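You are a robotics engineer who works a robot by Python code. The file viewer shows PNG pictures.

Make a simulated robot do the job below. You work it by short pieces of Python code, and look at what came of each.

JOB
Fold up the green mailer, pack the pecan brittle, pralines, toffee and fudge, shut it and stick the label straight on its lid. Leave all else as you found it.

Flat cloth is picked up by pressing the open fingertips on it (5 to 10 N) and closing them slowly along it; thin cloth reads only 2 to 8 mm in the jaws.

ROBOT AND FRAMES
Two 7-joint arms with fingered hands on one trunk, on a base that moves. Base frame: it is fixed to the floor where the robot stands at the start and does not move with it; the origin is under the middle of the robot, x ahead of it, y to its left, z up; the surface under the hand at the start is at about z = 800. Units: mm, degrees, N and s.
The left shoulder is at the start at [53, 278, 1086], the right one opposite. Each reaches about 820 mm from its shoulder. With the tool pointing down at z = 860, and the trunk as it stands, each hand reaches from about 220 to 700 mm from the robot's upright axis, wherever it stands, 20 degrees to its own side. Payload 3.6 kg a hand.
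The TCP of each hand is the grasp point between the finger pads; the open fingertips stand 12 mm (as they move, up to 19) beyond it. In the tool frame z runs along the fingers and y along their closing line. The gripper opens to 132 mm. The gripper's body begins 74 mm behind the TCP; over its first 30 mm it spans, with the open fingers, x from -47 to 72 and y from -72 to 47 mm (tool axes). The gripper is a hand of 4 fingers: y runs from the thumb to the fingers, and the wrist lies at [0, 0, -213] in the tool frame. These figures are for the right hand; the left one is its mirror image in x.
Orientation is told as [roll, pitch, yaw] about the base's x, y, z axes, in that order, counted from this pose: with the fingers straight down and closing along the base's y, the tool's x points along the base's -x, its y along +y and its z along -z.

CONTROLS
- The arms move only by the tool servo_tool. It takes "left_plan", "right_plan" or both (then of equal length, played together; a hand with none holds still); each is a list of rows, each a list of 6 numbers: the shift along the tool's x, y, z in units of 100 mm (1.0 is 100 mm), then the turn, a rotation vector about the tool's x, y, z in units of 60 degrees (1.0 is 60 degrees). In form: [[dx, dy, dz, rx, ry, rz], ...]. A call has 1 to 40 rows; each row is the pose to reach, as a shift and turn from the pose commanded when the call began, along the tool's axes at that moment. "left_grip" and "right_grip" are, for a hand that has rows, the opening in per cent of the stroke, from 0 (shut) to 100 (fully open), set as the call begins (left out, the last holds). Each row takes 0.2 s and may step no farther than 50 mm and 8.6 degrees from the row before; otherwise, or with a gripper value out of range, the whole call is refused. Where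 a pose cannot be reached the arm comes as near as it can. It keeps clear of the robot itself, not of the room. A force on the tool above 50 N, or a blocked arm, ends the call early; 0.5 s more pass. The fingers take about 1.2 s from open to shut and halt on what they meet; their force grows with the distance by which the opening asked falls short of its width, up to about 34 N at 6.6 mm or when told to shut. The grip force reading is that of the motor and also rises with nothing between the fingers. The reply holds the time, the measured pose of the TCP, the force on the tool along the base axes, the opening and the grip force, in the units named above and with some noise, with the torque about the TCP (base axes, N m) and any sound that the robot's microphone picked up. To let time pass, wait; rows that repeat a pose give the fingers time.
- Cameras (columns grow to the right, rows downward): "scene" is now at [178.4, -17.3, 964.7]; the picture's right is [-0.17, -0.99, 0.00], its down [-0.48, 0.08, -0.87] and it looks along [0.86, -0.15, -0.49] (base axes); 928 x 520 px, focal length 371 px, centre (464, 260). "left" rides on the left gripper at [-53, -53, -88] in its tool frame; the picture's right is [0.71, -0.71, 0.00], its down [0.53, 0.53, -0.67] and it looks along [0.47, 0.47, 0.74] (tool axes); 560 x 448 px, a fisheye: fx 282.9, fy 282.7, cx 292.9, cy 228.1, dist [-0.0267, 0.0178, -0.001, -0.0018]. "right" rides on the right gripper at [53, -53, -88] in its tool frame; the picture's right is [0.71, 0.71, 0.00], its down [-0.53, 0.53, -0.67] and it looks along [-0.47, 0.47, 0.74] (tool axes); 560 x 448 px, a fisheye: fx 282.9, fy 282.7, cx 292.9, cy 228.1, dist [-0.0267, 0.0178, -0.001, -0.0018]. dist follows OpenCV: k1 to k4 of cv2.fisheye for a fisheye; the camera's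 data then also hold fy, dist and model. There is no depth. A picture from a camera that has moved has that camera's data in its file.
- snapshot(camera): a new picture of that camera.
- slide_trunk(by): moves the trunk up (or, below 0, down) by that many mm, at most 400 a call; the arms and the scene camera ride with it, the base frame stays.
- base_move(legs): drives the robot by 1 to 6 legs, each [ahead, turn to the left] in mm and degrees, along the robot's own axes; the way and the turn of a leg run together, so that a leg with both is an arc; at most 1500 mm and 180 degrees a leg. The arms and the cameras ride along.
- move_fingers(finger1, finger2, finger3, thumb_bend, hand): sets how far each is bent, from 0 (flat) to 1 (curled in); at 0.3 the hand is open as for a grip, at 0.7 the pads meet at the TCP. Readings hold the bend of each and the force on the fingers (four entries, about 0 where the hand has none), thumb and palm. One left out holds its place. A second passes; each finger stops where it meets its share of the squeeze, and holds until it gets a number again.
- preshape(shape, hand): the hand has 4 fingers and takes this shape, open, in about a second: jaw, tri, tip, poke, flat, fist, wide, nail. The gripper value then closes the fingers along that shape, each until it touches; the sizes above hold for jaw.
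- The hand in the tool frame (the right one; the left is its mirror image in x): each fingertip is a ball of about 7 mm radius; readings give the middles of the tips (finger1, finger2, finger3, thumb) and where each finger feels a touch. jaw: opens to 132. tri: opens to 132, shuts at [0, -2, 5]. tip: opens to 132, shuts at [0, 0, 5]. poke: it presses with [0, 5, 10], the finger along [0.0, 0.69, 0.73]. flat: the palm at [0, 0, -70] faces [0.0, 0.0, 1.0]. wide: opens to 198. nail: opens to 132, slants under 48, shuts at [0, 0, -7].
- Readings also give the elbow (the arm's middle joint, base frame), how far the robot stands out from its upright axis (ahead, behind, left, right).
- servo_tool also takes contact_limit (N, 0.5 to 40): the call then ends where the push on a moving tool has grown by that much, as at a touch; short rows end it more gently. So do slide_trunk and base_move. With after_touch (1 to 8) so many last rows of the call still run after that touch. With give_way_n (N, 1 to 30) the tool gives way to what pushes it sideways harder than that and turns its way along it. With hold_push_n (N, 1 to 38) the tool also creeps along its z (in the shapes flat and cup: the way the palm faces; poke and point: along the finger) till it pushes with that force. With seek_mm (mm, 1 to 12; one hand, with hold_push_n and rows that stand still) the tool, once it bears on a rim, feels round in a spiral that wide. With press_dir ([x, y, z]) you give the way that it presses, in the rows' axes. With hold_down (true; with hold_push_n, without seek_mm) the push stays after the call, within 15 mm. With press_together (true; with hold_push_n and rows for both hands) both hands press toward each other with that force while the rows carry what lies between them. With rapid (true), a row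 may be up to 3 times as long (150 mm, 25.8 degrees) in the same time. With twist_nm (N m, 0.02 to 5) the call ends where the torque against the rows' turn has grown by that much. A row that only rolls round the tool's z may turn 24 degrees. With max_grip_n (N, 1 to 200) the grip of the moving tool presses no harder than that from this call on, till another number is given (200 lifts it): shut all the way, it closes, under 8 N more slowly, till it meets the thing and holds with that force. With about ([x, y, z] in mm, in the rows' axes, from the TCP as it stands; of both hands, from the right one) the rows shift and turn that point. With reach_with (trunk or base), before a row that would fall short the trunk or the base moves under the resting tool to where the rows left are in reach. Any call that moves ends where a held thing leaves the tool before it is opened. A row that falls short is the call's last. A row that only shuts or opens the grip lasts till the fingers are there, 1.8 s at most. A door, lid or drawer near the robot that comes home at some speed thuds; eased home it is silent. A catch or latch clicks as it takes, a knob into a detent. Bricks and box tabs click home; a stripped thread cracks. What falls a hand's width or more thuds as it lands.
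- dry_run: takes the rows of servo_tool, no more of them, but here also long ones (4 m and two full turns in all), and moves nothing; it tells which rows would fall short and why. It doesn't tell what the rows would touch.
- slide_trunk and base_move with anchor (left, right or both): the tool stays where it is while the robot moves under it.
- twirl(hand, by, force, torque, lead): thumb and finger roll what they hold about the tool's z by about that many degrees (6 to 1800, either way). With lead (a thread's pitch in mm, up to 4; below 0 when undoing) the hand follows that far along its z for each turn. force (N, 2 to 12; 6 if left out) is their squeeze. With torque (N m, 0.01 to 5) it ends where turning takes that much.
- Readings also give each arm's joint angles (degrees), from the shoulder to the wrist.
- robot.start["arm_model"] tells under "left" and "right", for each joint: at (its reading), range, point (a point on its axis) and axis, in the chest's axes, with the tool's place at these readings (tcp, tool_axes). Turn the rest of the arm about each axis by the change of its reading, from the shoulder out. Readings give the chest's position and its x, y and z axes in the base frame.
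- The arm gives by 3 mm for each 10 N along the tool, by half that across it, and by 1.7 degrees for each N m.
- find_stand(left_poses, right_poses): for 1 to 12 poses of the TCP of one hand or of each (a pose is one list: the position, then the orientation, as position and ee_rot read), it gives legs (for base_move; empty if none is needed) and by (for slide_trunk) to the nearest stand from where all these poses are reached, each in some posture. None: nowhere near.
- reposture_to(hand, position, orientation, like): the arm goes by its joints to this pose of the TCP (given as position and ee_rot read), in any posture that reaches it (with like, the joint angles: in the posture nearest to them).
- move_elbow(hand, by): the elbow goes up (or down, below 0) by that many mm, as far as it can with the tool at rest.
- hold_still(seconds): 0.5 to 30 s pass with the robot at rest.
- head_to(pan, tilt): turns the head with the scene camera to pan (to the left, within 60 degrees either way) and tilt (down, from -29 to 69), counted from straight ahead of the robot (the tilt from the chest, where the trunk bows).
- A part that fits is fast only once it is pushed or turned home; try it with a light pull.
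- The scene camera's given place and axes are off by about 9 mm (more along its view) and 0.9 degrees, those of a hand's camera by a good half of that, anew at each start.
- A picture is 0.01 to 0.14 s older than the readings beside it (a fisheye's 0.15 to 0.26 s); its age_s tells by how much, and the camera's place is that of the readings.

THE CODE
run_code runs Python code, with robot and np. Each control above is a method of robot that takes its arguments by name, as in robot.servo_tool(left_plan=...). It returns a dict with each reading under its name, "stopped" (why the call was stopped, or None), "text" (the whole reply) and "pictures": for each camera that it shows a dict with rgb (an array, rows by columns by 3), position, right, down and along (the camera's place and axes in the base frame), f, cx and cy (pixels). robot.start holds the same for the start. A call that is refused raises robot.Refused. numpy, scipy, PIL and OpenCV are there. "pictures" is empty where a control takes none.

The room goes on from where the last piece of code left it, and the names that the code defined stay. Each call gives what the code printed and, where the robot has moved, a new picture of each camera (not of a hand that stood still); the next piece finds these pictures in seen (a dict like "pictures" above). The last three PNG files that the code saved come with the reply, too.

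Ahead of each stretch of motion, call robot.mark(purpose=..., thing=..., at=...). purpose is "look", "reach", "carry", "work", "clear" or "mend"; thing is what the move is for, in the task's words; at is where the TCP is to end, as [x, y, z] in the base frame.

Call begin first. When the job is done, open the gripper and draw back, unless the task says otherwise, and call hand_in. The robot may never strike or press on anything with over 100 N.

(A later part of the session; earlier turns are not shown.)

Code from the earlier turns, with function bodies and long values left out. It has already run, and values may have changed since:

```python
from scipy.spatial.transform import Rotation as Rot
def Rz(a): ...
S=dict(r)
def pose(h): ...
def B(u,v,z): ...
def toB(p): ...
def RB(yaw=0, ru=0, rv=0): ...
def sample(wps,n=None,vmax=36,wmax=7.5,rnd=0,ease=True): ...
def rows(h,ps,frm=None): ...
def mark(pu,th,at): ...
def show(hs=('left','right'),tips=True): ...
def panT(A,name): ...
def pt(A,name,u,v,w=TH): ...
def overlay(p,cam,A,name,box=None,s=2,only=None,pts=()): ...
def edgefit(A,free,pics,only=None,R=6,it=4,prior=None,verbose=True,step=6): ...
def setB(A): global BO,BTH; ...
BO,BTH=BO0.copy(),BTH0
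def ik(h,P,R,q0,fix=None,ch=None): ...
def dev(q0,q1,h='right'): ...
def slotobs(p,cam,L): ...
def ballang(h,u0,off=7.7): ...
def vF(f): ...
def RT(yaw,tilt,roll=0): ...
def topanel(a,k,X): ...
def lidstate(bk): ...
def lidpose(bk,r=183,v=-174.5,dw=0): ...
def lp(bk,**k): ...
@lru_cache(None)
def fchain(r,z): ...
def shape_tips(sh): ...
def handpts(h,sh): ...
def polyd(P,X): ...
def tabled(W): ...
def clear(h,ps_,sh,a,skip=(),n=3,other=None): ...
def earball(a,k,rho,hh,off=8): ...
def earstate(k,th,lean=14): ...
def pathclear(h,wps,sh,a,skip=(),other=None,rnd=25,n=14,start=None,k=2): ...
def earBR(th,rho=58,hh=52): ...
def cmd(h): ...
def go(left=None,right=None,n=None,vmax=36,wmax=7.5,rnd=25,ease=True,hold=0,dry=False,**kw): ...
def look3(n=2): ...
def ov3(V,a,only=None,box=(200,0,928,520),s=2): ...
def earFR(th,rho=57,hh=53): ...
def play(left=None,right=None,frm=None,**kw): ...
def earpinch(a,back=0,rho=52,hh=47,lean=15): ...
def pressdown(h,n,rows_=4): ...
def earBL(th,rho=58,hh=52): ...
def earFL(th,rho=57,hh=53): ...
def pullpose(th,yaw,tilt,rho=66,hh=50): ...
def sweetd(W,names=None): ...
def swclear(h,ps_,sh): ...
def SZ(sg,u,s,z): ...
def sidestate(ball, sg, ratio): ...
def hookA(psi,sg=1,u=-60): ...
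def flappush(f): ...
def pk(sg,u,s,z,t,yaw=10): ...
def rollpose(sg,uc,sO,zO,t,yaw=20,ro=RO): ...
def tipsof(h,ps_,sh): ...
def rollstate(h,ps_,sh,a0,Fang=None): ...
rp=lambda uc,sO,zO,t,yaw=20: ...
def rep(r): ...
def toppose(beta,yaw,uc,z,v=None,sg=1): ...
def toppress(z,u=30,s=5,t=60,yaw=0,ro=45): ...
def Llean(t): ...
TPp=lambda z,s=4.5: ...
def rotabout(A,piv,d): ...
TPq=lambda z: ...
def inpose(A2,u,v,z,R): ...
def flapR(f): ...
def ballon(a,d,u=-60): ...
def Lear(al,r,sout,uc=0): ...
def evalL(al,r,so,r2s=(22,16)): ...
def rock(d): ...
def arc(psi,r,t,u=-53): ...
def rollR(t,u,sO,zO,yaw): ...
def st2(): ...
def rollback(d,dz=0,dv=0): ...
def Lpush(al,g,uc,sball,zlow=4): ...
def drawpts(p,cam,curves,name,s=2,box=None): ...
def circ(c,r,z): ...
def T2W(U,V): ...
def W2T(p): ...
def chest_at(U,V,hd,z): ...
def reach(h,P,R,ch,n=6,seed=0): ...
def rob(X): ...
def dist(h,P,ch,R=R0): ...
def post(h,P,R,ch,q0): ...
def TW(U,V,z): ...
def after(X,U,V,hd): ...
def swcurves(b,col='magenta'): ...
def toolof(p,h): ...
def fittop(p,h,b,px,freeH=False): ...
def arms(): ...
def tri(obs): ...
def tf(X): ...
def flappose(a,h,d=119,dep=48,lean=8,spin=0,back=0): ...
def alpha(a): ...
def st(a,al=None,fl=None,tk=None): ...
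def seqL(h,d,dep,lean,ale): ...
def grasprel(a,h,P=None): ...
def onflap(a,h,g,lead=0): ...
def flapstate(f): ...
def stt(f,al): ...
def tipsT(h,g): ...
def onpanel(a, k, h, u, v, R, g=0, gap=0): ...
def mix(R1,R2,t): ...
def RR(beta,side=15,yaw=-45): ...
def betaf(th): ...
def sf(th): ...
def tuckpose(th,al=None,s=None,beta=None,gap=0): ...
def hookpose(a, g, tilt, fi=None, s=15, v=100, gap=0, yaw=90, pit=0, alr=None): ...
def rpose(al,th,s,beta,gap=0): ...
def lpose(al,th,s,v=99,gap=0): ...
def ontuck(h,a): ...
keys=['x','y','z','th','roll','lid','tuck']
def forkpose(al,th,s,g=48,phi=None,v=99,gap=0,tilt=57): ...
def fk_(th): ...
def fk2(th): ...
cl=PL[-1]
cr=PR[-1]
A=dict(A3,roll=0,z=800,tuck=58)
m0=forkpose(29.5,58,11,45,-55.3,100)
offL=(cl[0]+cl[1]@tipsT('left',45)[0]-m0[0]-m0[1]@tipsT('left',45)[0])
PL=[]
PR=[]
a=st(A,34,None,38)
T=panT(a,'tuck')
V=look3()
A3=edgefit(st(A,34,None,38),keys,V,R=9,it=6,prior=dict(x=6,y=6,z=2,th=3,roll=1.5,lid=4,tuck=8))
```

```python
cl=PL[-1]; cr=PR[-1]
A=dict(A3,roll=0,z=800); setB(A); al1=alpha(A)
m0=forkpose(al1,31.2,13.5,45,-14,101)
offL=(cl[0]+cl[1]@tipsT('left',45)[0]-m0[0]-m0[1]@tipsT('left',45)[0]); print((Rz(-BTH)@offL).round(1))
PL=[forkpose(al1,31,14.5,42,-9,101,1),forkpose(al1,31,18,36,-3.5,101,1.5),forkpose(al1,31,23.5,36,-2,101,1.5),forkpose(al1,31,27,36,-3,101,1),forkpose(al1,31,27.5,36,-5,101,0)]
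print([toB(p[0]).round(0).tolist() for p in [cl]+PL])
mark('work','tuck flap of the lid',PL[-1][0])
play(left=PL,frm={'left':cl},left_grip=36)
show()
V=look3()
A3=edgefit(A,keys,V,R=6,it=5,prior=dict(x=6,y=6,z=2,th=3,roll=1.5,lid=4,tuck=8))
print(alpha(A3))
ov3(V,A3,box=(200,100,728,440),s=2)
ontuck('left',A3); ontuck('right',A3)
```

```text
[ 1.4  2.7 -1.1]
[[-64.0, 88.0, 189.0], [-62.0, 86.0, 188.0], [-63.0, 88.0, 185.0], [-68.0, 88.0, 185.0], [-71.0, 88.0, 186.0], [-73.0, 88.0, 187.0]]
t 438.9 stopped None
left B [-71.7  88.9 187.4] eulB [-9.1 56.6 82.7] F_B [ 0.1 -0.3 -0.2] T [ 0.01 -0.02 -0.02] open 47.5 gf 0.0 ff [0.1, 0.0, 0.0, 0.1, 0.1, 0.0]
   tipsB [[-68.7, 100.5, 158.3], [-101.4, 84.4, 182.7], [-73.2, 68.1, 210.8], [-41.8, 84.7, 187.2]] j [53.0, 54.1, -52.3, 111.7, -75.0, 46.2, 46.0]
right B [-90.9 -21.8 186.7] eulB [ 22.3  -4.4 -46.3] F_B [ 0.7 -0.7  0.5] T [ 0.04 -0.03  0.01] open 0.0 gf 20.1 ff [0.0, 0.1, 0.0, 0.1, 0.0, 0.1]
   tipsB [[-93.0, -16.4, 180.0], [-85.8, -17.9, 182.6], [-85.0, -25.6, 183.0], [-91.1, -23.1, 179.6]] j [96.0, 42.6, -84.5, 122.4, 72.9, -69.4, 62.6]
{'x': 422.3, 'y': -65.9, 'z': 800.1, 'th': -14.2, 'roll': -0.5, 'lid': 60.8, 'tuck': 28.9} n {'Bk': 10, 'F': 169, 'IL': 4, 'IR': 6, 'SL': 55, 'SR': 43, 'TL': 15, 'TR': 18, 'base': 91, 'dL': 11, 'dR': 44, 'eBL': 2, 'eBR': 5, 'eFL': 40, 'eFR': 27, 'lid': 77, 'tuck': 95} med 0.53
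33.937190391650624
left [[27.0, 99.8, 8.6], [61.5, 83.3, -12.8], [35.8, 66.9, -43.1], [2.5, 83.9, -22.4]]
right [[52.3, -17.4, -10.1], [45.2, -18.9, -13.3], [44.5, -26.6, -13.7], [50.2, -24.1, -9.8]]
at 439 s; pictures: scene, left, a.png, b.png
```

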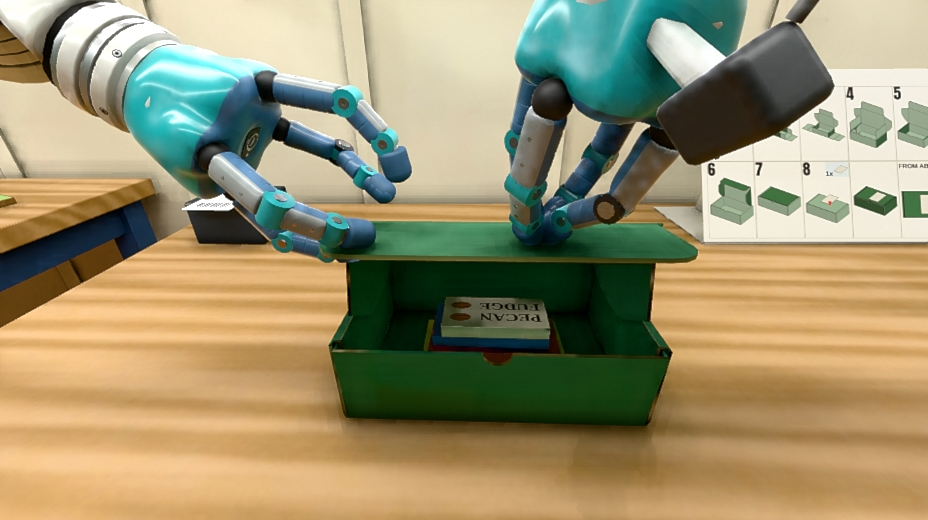

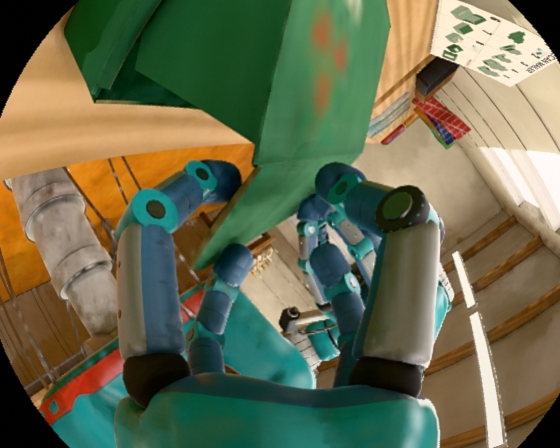

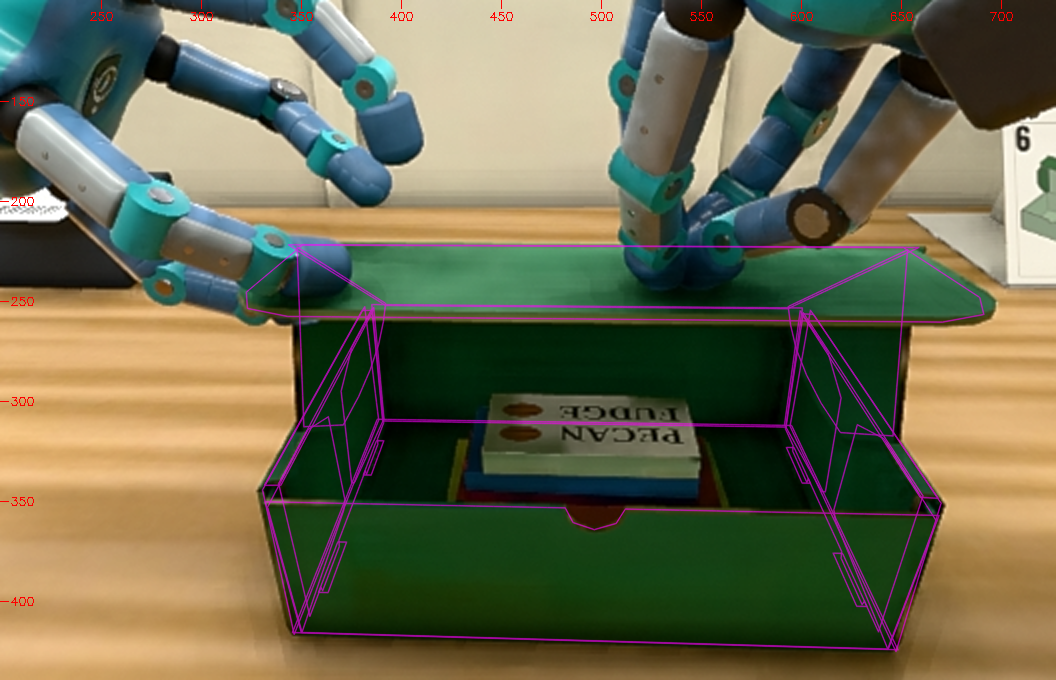

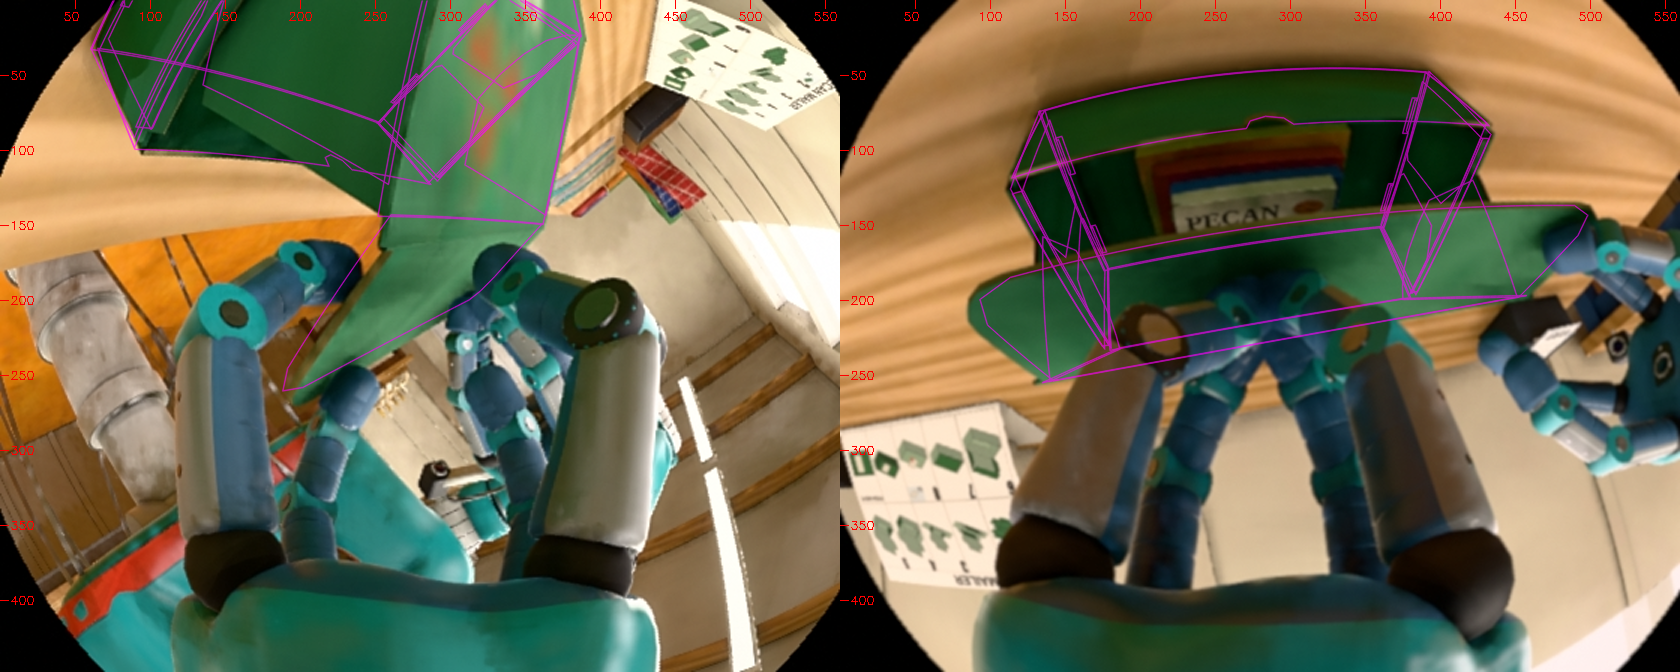

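```python
k2=['x','y','th','lid','tuck','Bk','F']
a=dict(A3,roll=0,z=800,Bk=88.5); a['lid']=180-88.5-34
A4=edgefit(a,k2,V,R=7,it=6,prior=dict(x=4,y=4,th=2,lid=4,tuck=8,Bk=4,F=3))
print(alpha(A4))
ov3(V,A4,box=(200,100,728,440),s=2)
ontuck('left',A4); ontuck('right',A4)
tl=toolof(V[2][0],'left'); print(toB(tl[0]).round(1),toB(pose('left')[0]).round(1),toB(PL[-1][0]).round(1))
A5=edgefit(A4,['x','y','z','lid','tuck'],[V[2]],R=7,it=6,prior=dict(x=4,y=4,z=4,lid=3,tuck=4))
T=panT(A5,'tuck'); print(((tl[0]+np.array(S['left_fingertips'])@tl[1].T-T[:3,3])@T[:3,:3]-[313,0,0]).round(1))
overlay(V[2][0],'left',A5,'c.png',box=(60,0,400,320),s=3)
```

```text
{'x': 422.3, 'y': -65.9, 'th': -13.9, 'lid': 58.0, 'tuck': 28.2, 'Bk': 87.7, 'F': 85.8} n {'Bk': 0, 'F': 167, 'IL': 4, 'IR': 6, 'SL': 57, 'SR': 44, 'TL': 14, 'TR': 19, 'base': 90, 'dL': 11, 'dR': 36, 'eBL': 3, 'eBR': 6, 'eFL': 38, 'eFR': 28, 'lid': 62, 'tuck': 154} med 0.52
34.34107800707077
left [[23.3, 101.5, 10.6], [58.4, 85.3, -10.2], [33.4, 69.0, -41.1], [-0.4, 85.6, -21.0]]
right [[49.8, -15.5, -8.5], [42.8, -17.0, -11.8], [42.1, -24.7, -12.3], [47.8, -22.1, -8.3]]
[-71.7  88.  186.8] [-71.7  88.9 187.4] [-72.9  88.4 186.6]
{'x': 425.2, 'y': -65.7, 'z': 804.7, 'lid': 59.4, 'tuck': 26.9} n {'Bk': 10, 'F': 28, 'IL': 0, 'IR': 1, 'SL': 16, 'SR': 3, 'TL': 0, 'TR': 5, 'base': 6, 'dL': 0, 'dR': 23, 'eBL': 0, 'eBR': 0, 'eFL': 12, 'eFR': 1, 'lid': 37, 'tuck': 28} med 0.38
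[[ 23.7  99.8  12.6]
 [ 58.7  83.5  -8.4]
 [ 33.5  67.2 -39.2]
 [ -0.2  84.  -19. ]]
at 439 s; pictures: a.png, b.png, c.png
```

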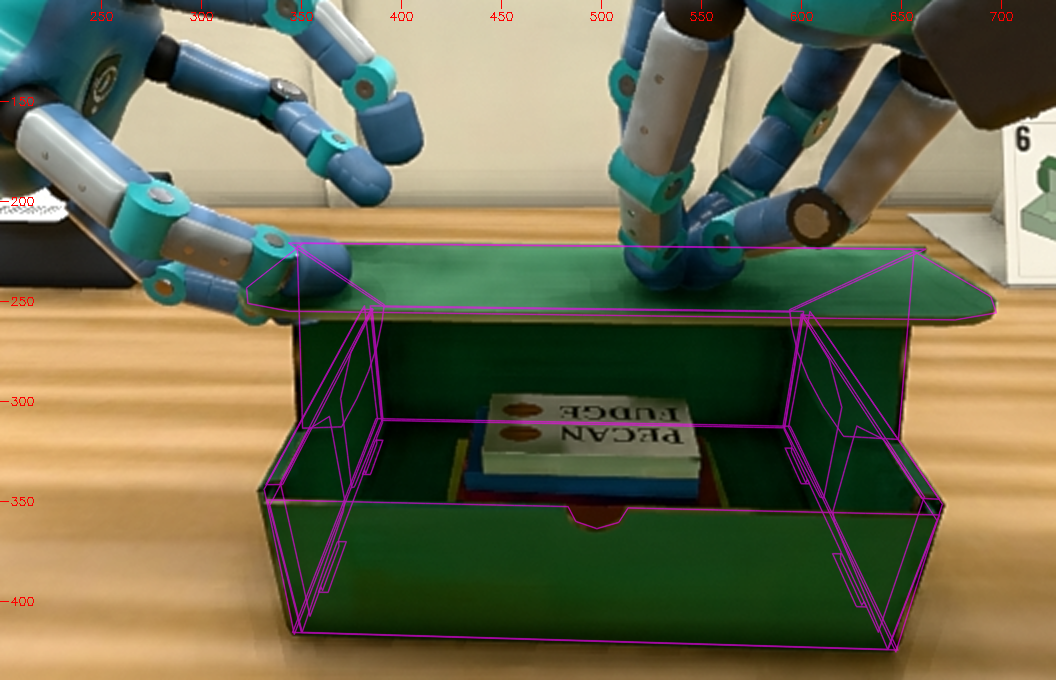

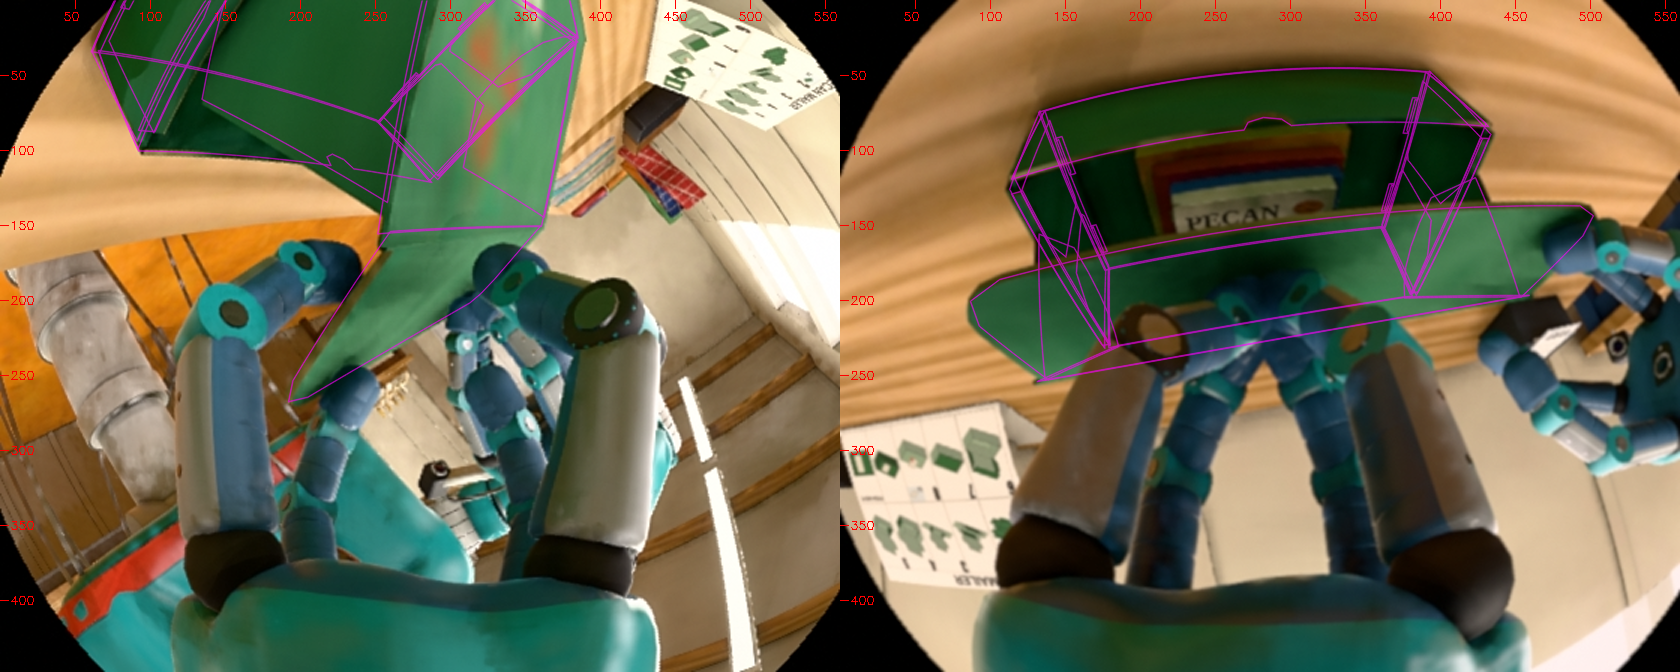

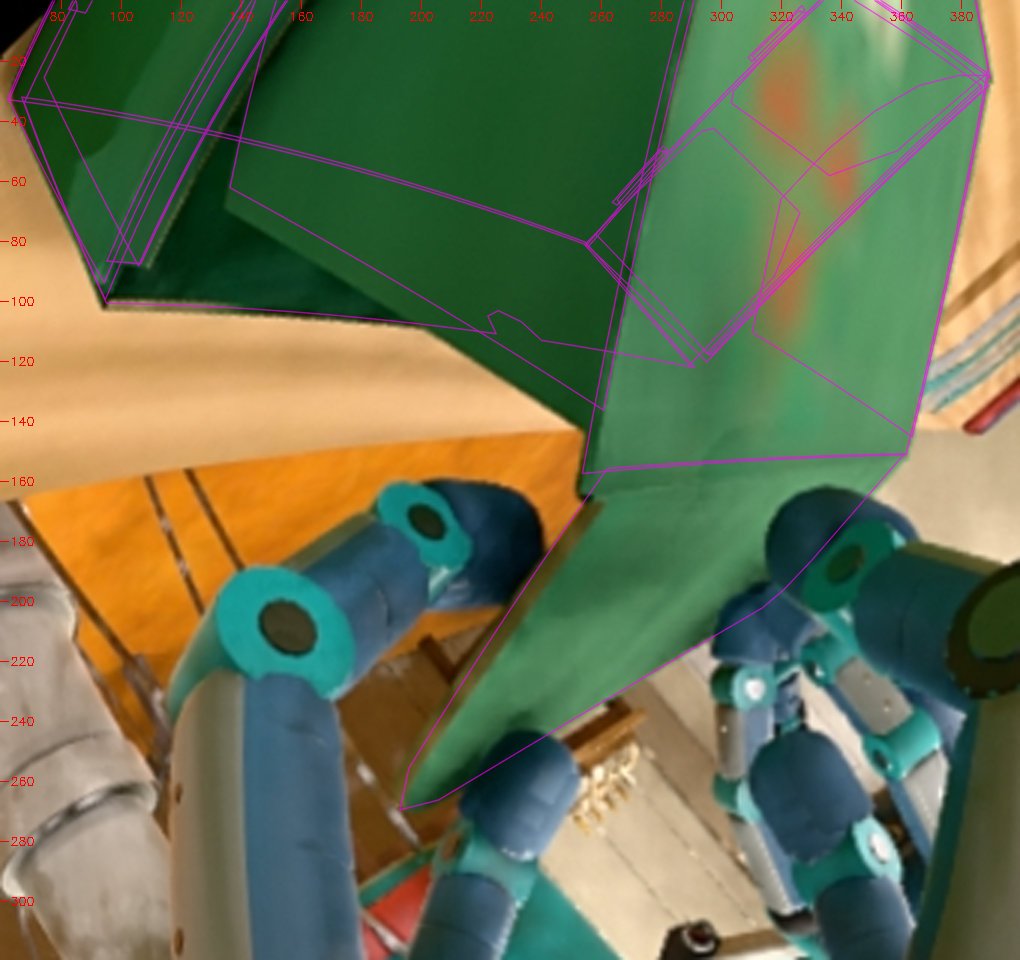

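```python
A=dict(A4,Bk=89.4); A['lid']=180-89.4-34.3; setB(A)
ontuck('left',A)
cl=PL[-1]; cr=PR[-1]
def fk3(th,s=26.5):
    f=(th-29)/57; al=34.3-3.3*f; ld=min(1,max(0,(th-29)/29))
    return forkpose(al,th,s,36,al-th-11.6-10*ld,101,-2.5*ld),rpose(al,th,50,19+10*f,8.5-1.5*f),al
PL=[forkpose(34.3,28.5,24.5,36,-4,101,2),forkpose(34.3,28.5,26.5,36,-5,101,1)]
PR=[rpose(34.3,28.5,48,19,4),rpose(34.3,28.5,49.5,19,7)]
ths=[31,36,41.5,47,52.5,58,65,72,78.5,83.5,86]
q=np.array(S['left_joint angles'],float)
for th in ths:
    a_,b_,al=fk3(th); PL.append(a_); PR.append(b_)
    q,e=ik('left',*a_,q); a=st(A,al,None,th)
    print(th,toB(a_[0]).round(0),toB(b_[0]).round(0),q.round(0),clear('left',a_,36,a,skip=[('tip','tuck'),('f0','tuck'),('f1','tuck')],n=3,other=('right',b_,1)))
print(robot.dry_run(left_plan=rows('left',PL,cl),right_plan=rows('right',PR,cr))['text'])
print(toB(cl[0]).round(0),toB(PL[0][0]).round(0),toB(cr[0]).round(0),toB(PR[0][0]).round(0),toB(pt(a,'tuck',384,0,0)))
print(np.linalg.norm(np.diff(np.array(rows('left',PL,cl)),axis=0)[:,3:],axis=1).max()*60)
```

```text
left [[21.0, 101.5, 10.3], [56.1, 85.3, -10.6], [31.0, 69.0, -41.5], [-2.8, 85.6, -21.3]]
31 [-79.  88. 188.] [-98. -26. 192.] [ 52.  55. -52. 114. -78.  44.  45.] [(17.0, 'lid', 'tip3'), (19.9, 'tuck', 'f3l2'), (21.7, 'dL', 'f0l2')]
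36 [-82.  88. 185.] [-100.  -26.  186.] [ 51.  57. -54. 118. -84.  39.  44.] [(18.2, 'lid', 'tip3'), (20.3, 'dL', 'f0l2'), (21.1, 'tuck', 'f3l2')]
41.5 [-85.  88. 180.] [-102.  -26.  180.] [ 49.  58. -55. 121. -93.  34.  45.] [(18.7, 'dL', 'f0l2'), (18.8, 'lid', 'f0l2'), (22.5, 'tuck', 'f3l2')]
47 [-88.  88. 176.] [-104.  -26.  173.] [  47.   59.  -57.  124. -103.   29.   46.] [(17.0, 'dL', 'f0l2'), (18.6, 'lid', 'f0l2'), (23.8, 'tuck', 'f3l2')]
52.5 [-91.  88. 171.] [-104.  -26.  166.] [  43.   58.  -55.  126. -114.   27.   47.] [(15.2, 'dL', 'f0l2'), (18.4, 'lid', 'f0l2'), (25.1, 'tuck', 'f3l2')]
58 [-93.  88. 166.] [-104.  -26.  160.] [  38.   57.  -53.  127. -124.   25.   45.] [(13.4, 'dL', 'f0l2'), (18.2, 'lid', 'f0l2'), (26.3, 'tuck', 'f3l2')]
65 [-93.  88. 159.] [-104.  -26.  153.] [  33.   55.  -52.  127. -132.   23.   42.] [(10.6, 'dL', 'f0l2'), (18.2, 'lid', 'f0l2'), (26.3, 'tuck', 'f3l2')]
72 [-93.  88. 153.] [-103.  -26.  145.] [  29.   53.  -51.  127. -139.   19.   38.] [(7.7, 'dL', 'f0l2'), (18.2, 'lid', 'f0l2'), (26.3, 'tuck', 'f3l2')]
78.5 [-93.  88. 147.] [-101.  -26.  139.] [  26.   52.  -51.  125. -145.   15.   34.] [(5.0, 'dL', 'f0l2'), (18.1, 'lid', 'f0l2'), (26.3, 'tuck', 'f3l2')]
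83.5 [-92.  88. 142.] [-99. -26. 134.] [  24.   50.  -51.  124. -149.   12.   31.] [(2.8, 'dL', 'f0l2'), (17.9, 'lid', 'f0l2'), (24.5, 'F', 'f1l2')]
86 [-91.  88. 140.] [-98. -26. 132.] [  23.   50.  -50.  123. -151.   10.   29.] [(1.7, 'dL', 'f0l2'), (17.6, 'lid', 'f0l2'), (20.7, 'F', 'f1l2')]
every row is in reach
left fingertips at the last pose, as now bent (base frame): [[385.0, 46.0, 933.0], [350.0, 38.0, 910.0], [328.0, 26.0, 945.0], [363.0, 35.0, 968.0]]
right fingertips at the last pose, as now bent (base frame): [[321.0, -62.0, 924.0], [327.0, -64.0, 929.0], [326.0, -73.0, 929.0], [321.0, -69.0, 924.0]]
[-73.  89. 187.] [-75.  88. 187.] [-90. -20. 188.] [-95. -26. 190.] [-93.52   0.   100.3 ]
7.7153253437557625
at 439 s; pictures: scene
```

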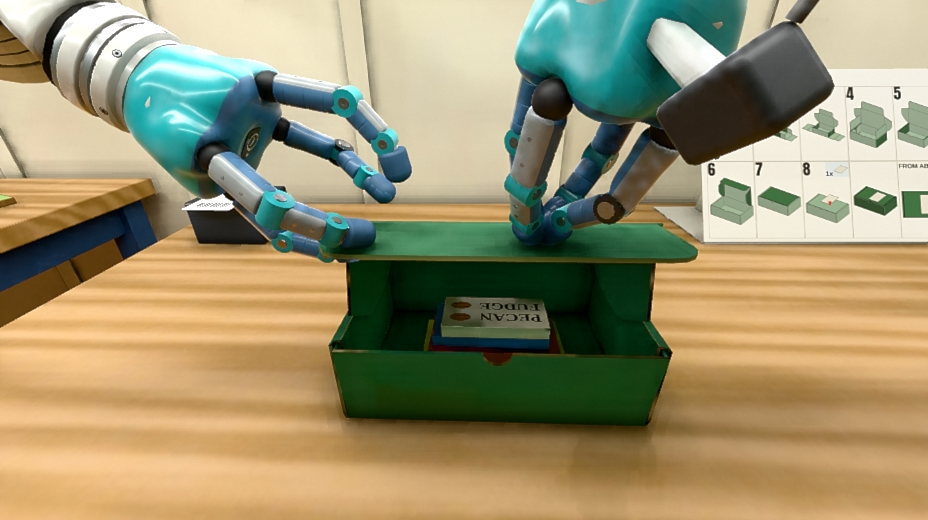

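```python
def rpose(al,th,s,beta,gap=0,v=-25): return onpanel(st(A,al,None,th),'tuck','right',313+s,v,RR(beta,13),1,gap)
def fk3(th,s=26.5):
    f=(th-29)/57; al=34.3-3.3*f; ld=min(1,max(0,(th-29)/29))
    return forkpose(al,th,s,36,al-th-11.6-10*ld,101,-2.5*ld),rpose(al,th,50,19+10*f,8.5-1.5*f,-18+11*f),al
PL=[forkpose(34.3,28.5,24.5,36,-4,101,2),forkpose(34.3,28.5,26.5,36,-5,101,1)]
PR=[rpose(34.3,28.5,48,19,4,-19),rpose(34.3,28.5,49.5,19,7,-19)]
for th in ths:
    a_,b_,al=fk3(th); PL.append(a_); PR.append(b_)
print(clear('right',PR[-1],1,st(A,31,None,86),n=3,other=('left',PL[-1],36)))
print(robot.dry_run(left_plan=rows('left',PL,cl),right_plan=rows('right',PR,cr))['text'][:60])
mark('work','tuck flap of the lid',PL[-1][0])
play(left=PL,right=PR,frm={'left':cl,'right':cr})
show()
V=look3()
k3=['x','y','th','lid','tuck','Bk','roll','z']
A3=edgefit(st(A,31,None,84),k3,V,R=8,it=6,prior=dict(x=6,y=6,z=2,th=3,roll=1.5,lid=4,tuck=8,Bk=2))
print(alpha(A3))
ov3(V,A3,box=(200,100,728,440),s=2)
ontuck('left',A3); ontuck('right',A3)
```

```text
[(6.7, 'tuck', 'tip2'), (26.8, 'lid', 'f2l1'), (40.2, 'F', 'tip3')]
every row is in reach
left fingertips at the last pose, as n
t 441.9 stopped None
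left B [-91.5  88.2 138.8] eulB [-82.5  11.6  34.2] F_B [ 0.4  0.2 -1.2] T [-0.12  0.25 -0.04] open 48.3 gf 0.2 ff [7.0, 6.0, 0.0, 0.0, 0.0, 0.0]
   tipsB [[-61.7, 101.2, 131.4], [-95.7, 83.5, 110.6], [-114.1, 67.3, 144.8], [-81.6, 84.0, 167.1]] j [20.5, 47.9, -47.9, 123.6, -144.7, 12.1, 21.9]
right B [-97.8  -6.8 130.8] eulB [ 29.6 -11.6 -44.9] F_B [-0.1  0.2 -0.4] T [ 0.01 -0.02  0.  ] open 0.0 gf 20.3 ff [0.1, 0.0, 0.0, 0.0, 0.0, 0.1]
   tipsB [[-99.0, -1.4, 123.8], [-92.2, -2.6, 127.6], [-91.3, -10.3, 128.2], [-97.5, -8.5, 125.4]] j [90.6, 35.4, -91.7, 125.9, 49.9, -73.2, 73.4]
   | left_touch: [[-29.9, -2.1, 2.0], [-3.5, 34.7, 9.4], -, -]
{'x': 423.5, 'y': -64.0, 'th': -13.5, 'lid': 64.9, 'tuck': 81.3, 'Bk': 85.6, 'roll': -0.0, 'z': 800.2} n {'Bk': 48, 'F': 131, 'IL': 2, 'IR': 4, 'SL': 71, 'SR': 23, 'TL': 0, 'TR': 5, 'base': 117, 'dL': 7, 'dR': 40, 'eBL': 12, 'eBR': 7, 'eFL': 27, 'eFR': 12, 'lid': 86, 'tuck': 69} med 0.32
29.530139964628532
left [[26.0, 99.5, 5.1], [63.5, 82.1, -8.9], [48.1, 66.0, -44.6], [10.4, 82.4, -32.8]]
right [[55.5, -2.8, -20.1], [48.4, -4.1, -17.1], [47.4, -11.8, -16.8], [53.5, -9.9, -19.9]]
at 442 s; pictures: scene, right, left, a.png, b.png
```

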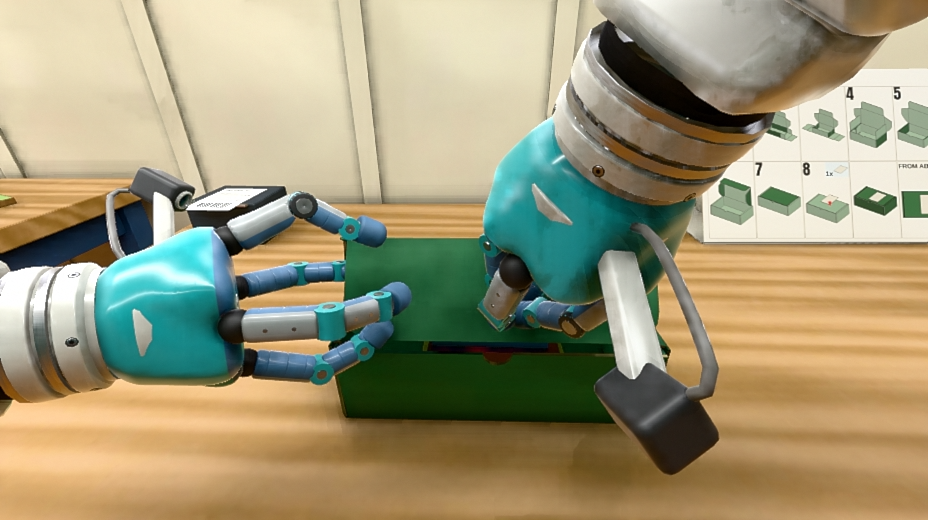

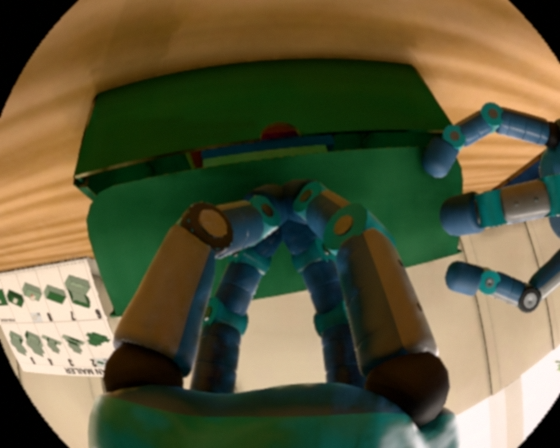

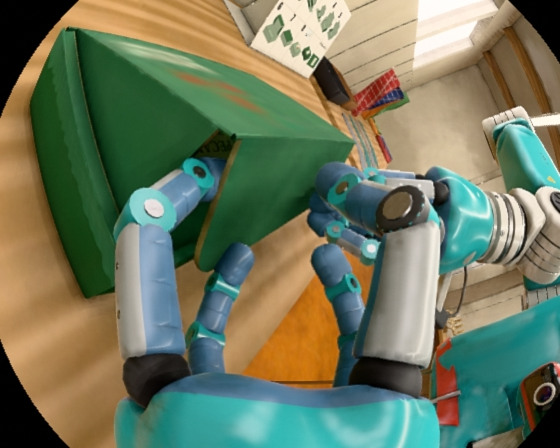

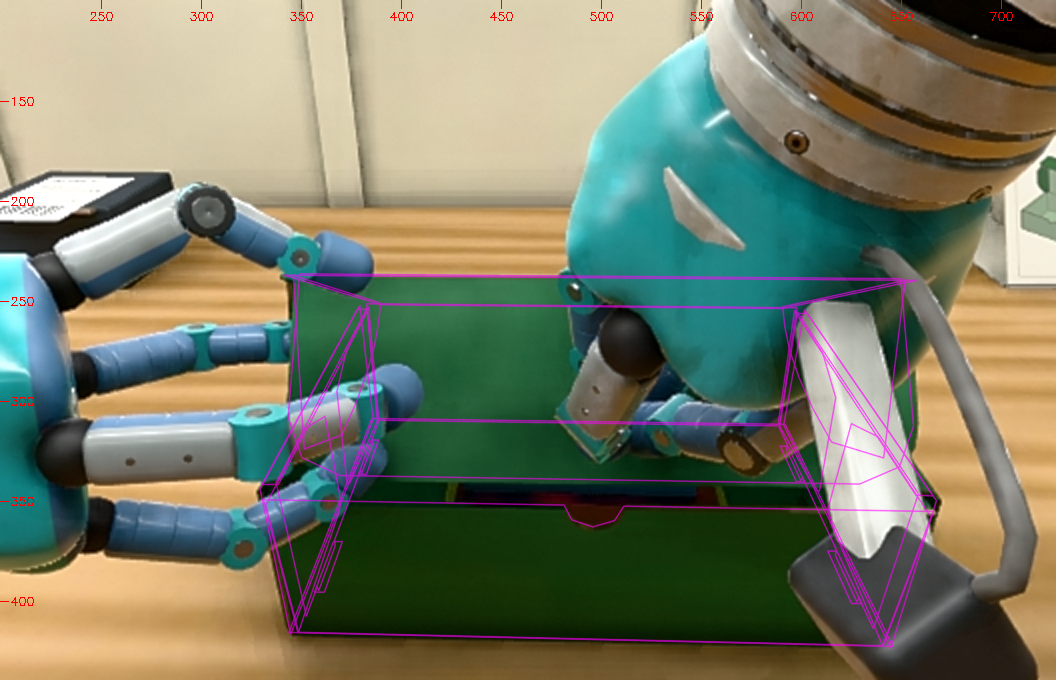

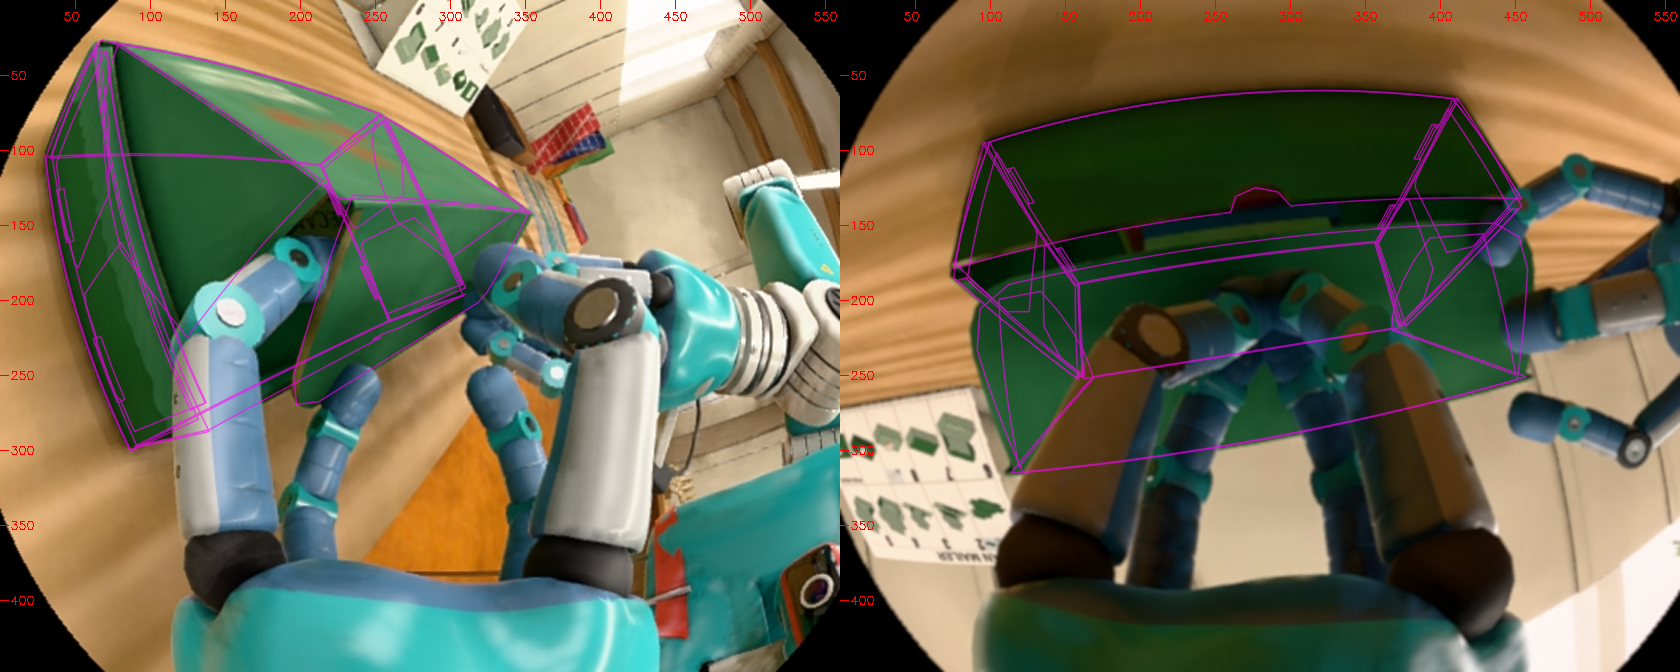

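```python
cl=PL[-1]; cr=PR[-1]
A=dict(A3,roll=0,z=800); setB(A); al1=alpha(A)
m0=forkpose(al1,81.5,26,36,-76.6,100)
offL=(cl[0]+cl[1]@tipsT('left',36)[0]-m0[0]-m0[1]@tipsT('left',36)[0]); print((Rz(-BTH)@offL).round(1))
vv=Rz(BTH)@np.array([0,1.,0])
PL=[]
for th,phi,w,gap,v in[(79.5,-73,0.8,0,100),(75.5,-65.5,0.4,0,100),(72.5,-58,0.1,0.5,100),(71.5,-51,0,1.5,103),(71.5,-47,0,2,116),(71.5,-45,0,2,130)]:
    P=forkpose(al1,th,26,36,phi,v,gap); PL.append((P[0]+w*offL,P[1]))
a=st(A,al1,None,71.5)
for p in PL[2:]: print(toB(p[0]).round(0),clear('left',p,36,a,n=3))
RL1=RB(100,-14,8)
tgt=onpanel(a,'lid','left',157.5+52,22,RL1,1,4)
w0=PL[-1]
wl=[(w0[0]+Rz(BTH)@np.array([8,12,40]),mix(w0[1],RL1,0.3)),(B(-25,85,192),mix(w0[1],RL1,0.75)),(tgt[0]+Rz(BTH)@np.array([2,6,22]),RL1),tgt]
pathclear('left',wl,12,a,n=14,rnd=18,other=('right',cr,1),k=2,start=w0)
P2=sample([w0]+wl,None,rnd=18); print(len(P2),toB(tgt[0]).round(0),toB(tgt[0]+tgt[1]@np.array([0,0,-213])).round(0))
print(robot.dry_run(left_plan=rows('left',PL+P2,cl))['text'][:200])
```

```text
[-4.2 -0.6  4.2]
[-88.  87. 147.] [(-0.6, 'tuck', 'tip0'), (5.3, 'dL', 'f0l2'), (18.1, 'lid', 'tip3')]
[-85.  90. 149.] [(0.6, 'tuck', 'tip0'), (5.5, 'dL', 'f0l2'), (13.8, 'lid', 'tip3')]
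[-83. 103. 150.] [(2.9, 'tuck', 'tip0'), (7.5, 'dL', 'f0l2'), (11.5, 'lid', 'tip3')]
[-82. 117. 150.] [(7.9, 'tuck', 'tip1'), (10.7, 'lid', 'tip3'), (13.0, 'dL', 'tip0')]
  0 [-80. 121. 161.] [(10.9, 'tuck', 'tip0'), (14.9, 'lid', 'tip3')]
  1 [-78. 124. 171.] [(17.5, 'lid', 'tip0'), (18.4, 'tuck', 'tip0')]
  2 [-76. 127. 182.] [(22.7, 'lid', 'tip0'), (25.8, 'tuck', 'tip0')]
  3 [-72. 126. 189.] [(24.8, 'lid', 'tip0'), (28.0, 'tuck', 'tip0')]
  4 [-64. 120. 191.] [(21.2, 'lid', 'tip0'), (24.0, 'tuck', 'tip0')]
  5 [-55. 112. 191.] [(17.5, 'lid', 'tip0'), (19.2, 'tuck', 'tip0')]
  6 [-47. 105. 191.] [(17.6, 'lid', 'tip0'), (18.0, 'tuck', 'tip0')]
  7 [-38.  97. 192.] [(20.7, 'lid', 'tip0'), (20.7, 'tuck', 'tip0')]
  8 [-29.  88. 191.] [(23.6, 'lid', 'tip1'), (23.6, 'tuck', 'tip1')]
  9 [-13.  76. 184.] [(24.3, 'lid', 'tip1'), (24.9, 'tuck', 'tip1')]
  10 [  6.  62. 172.] [(23.4, 'lid', 'tip1'), (28.5, 'tuck', 'f1l2')]
  11 [ 26.  48. 159.] [(22.6, 'lid', 'tip1'), (39.8, 'tuck', 'f1l1')]
  12 [ 44.  33. 145.] [(20.1, 'lid', 'tip1'), (53.5, 'dL', 'f0l1')]
  13 [ 49.  23. 121.] [(1.4, 'lid', 'tip1'), (34.4, 'Bk', 'f3l2')]
13 [ 49.  23. 121.] [ 77.  75. 325.]
every row is in reach
left fingertips at the last pose, as now bent (base frame): [[477.0, -22.0, 909.0], [446.0, -52.0, 921.0], [475.0, -84.0, 922.0], [505.0, -55.0, 910.0]]
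at 442 s; pictures: scene
```

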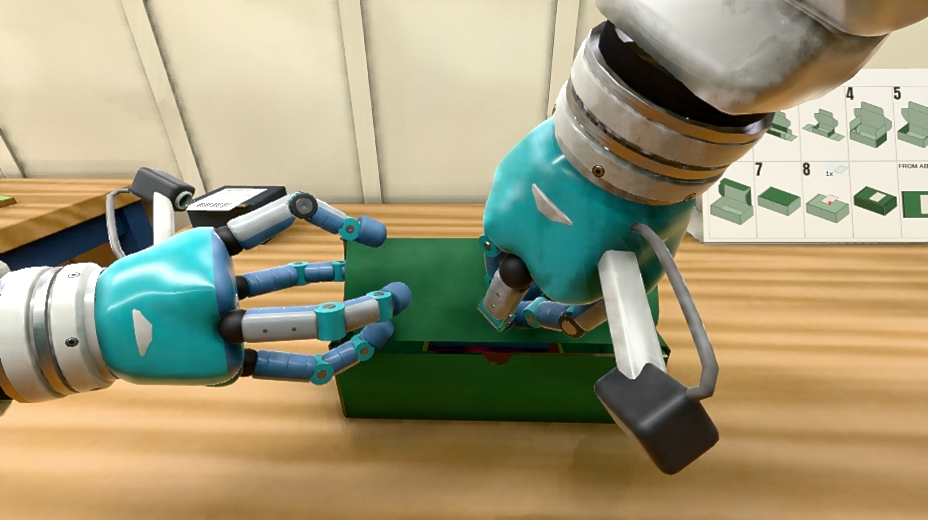

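```python
mark('clear','tuck flap of the lid',PL[-1][0])
play(left=PL,frm={'left':cl})
show()
V=look3()
A3=edgefit(st(A,29,None,72),k3,V,R=8,it=6,prior=dict(x=6,y=6,z=1,th=3,roll=1,lid=4,tuck=8,Bk=2))
print(alpha(A3))
ov3(V,A3,box=(200,100,728,440),s=2)
ontuck('left',A3); ontuck('right',A3)
```

```text
t 444.0 stopped None
left B [-81.9 116.4 151.2] eulB [-61.7  36.3  42.8] F_B [-1.2  0.2  0.1] T [-0.    0.01  0.01] open 47.5 gf 0.1 ff [0.0, 0.1, 0.0, 0.0, 0.0, 0.0]
   tipsB [[-63.2, 128.4, 132.8], [-101.6, 111.6, 127.3], [-98.2, 95.6, 168.1], [-58.9, 112.2, 170.4]] j [33.5, 58.9, -49.2, 124.6, -110.8, 24.5, 31.7]
right B [-99.5  -9.1 132.9] eulB [ 29.6 -11.6 -45.3] F_B [-1.7  0.5  1.9] T [0.05 0.   0.03] open 0.0 gf 19.9 ff [0.0, 0.0, 0.0, 0.1, 0.0, 0.1]
   tipsB [[-100.6, -3.7, 125.9], [-93.8, -5.1, 130.8], [-92.8, -12.8, 130.5], [-99.6, -10.1, 125.7]] j [90.7, 35.4, -91.6, 126.0, 50.0, -73.3, 73.4]
{'x': 422.5, 'y': -63.5, 'th': -12.9, 'lid': 62.7, 'tuck': 72.8, 'Bk': 87.6, 'roll': -0.1, 'z': 801.2} n {'Bk': 24, 'F': 140, 'IL': 0, 'IR': 6, 'SL': 67, 'SR': 24, 'TL': 5, 'TR': 7, 'base': 113, 'dL': 1, 'dR': 36, 'eBL': 0, 'eBR': 10, 'eFL': 32, 'eFR': 14, 'lid': 78, 'tuck': 91} med 0.48
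29.72963771272645
left [[22.7, 128.4, 11.2], [54.7, 112.0, -11.1], [24.4, 95.9, -38.6], [-6.0, 112.2, -13.4]]
right [[55.7, -3.3, -10.0], [47.5, -4.7, -8.9], [47.1, -12.5, -8.0], [55.2, -9.7, -9.2]]
at 444 s; pictures: scene, left, a.png, b.png
```

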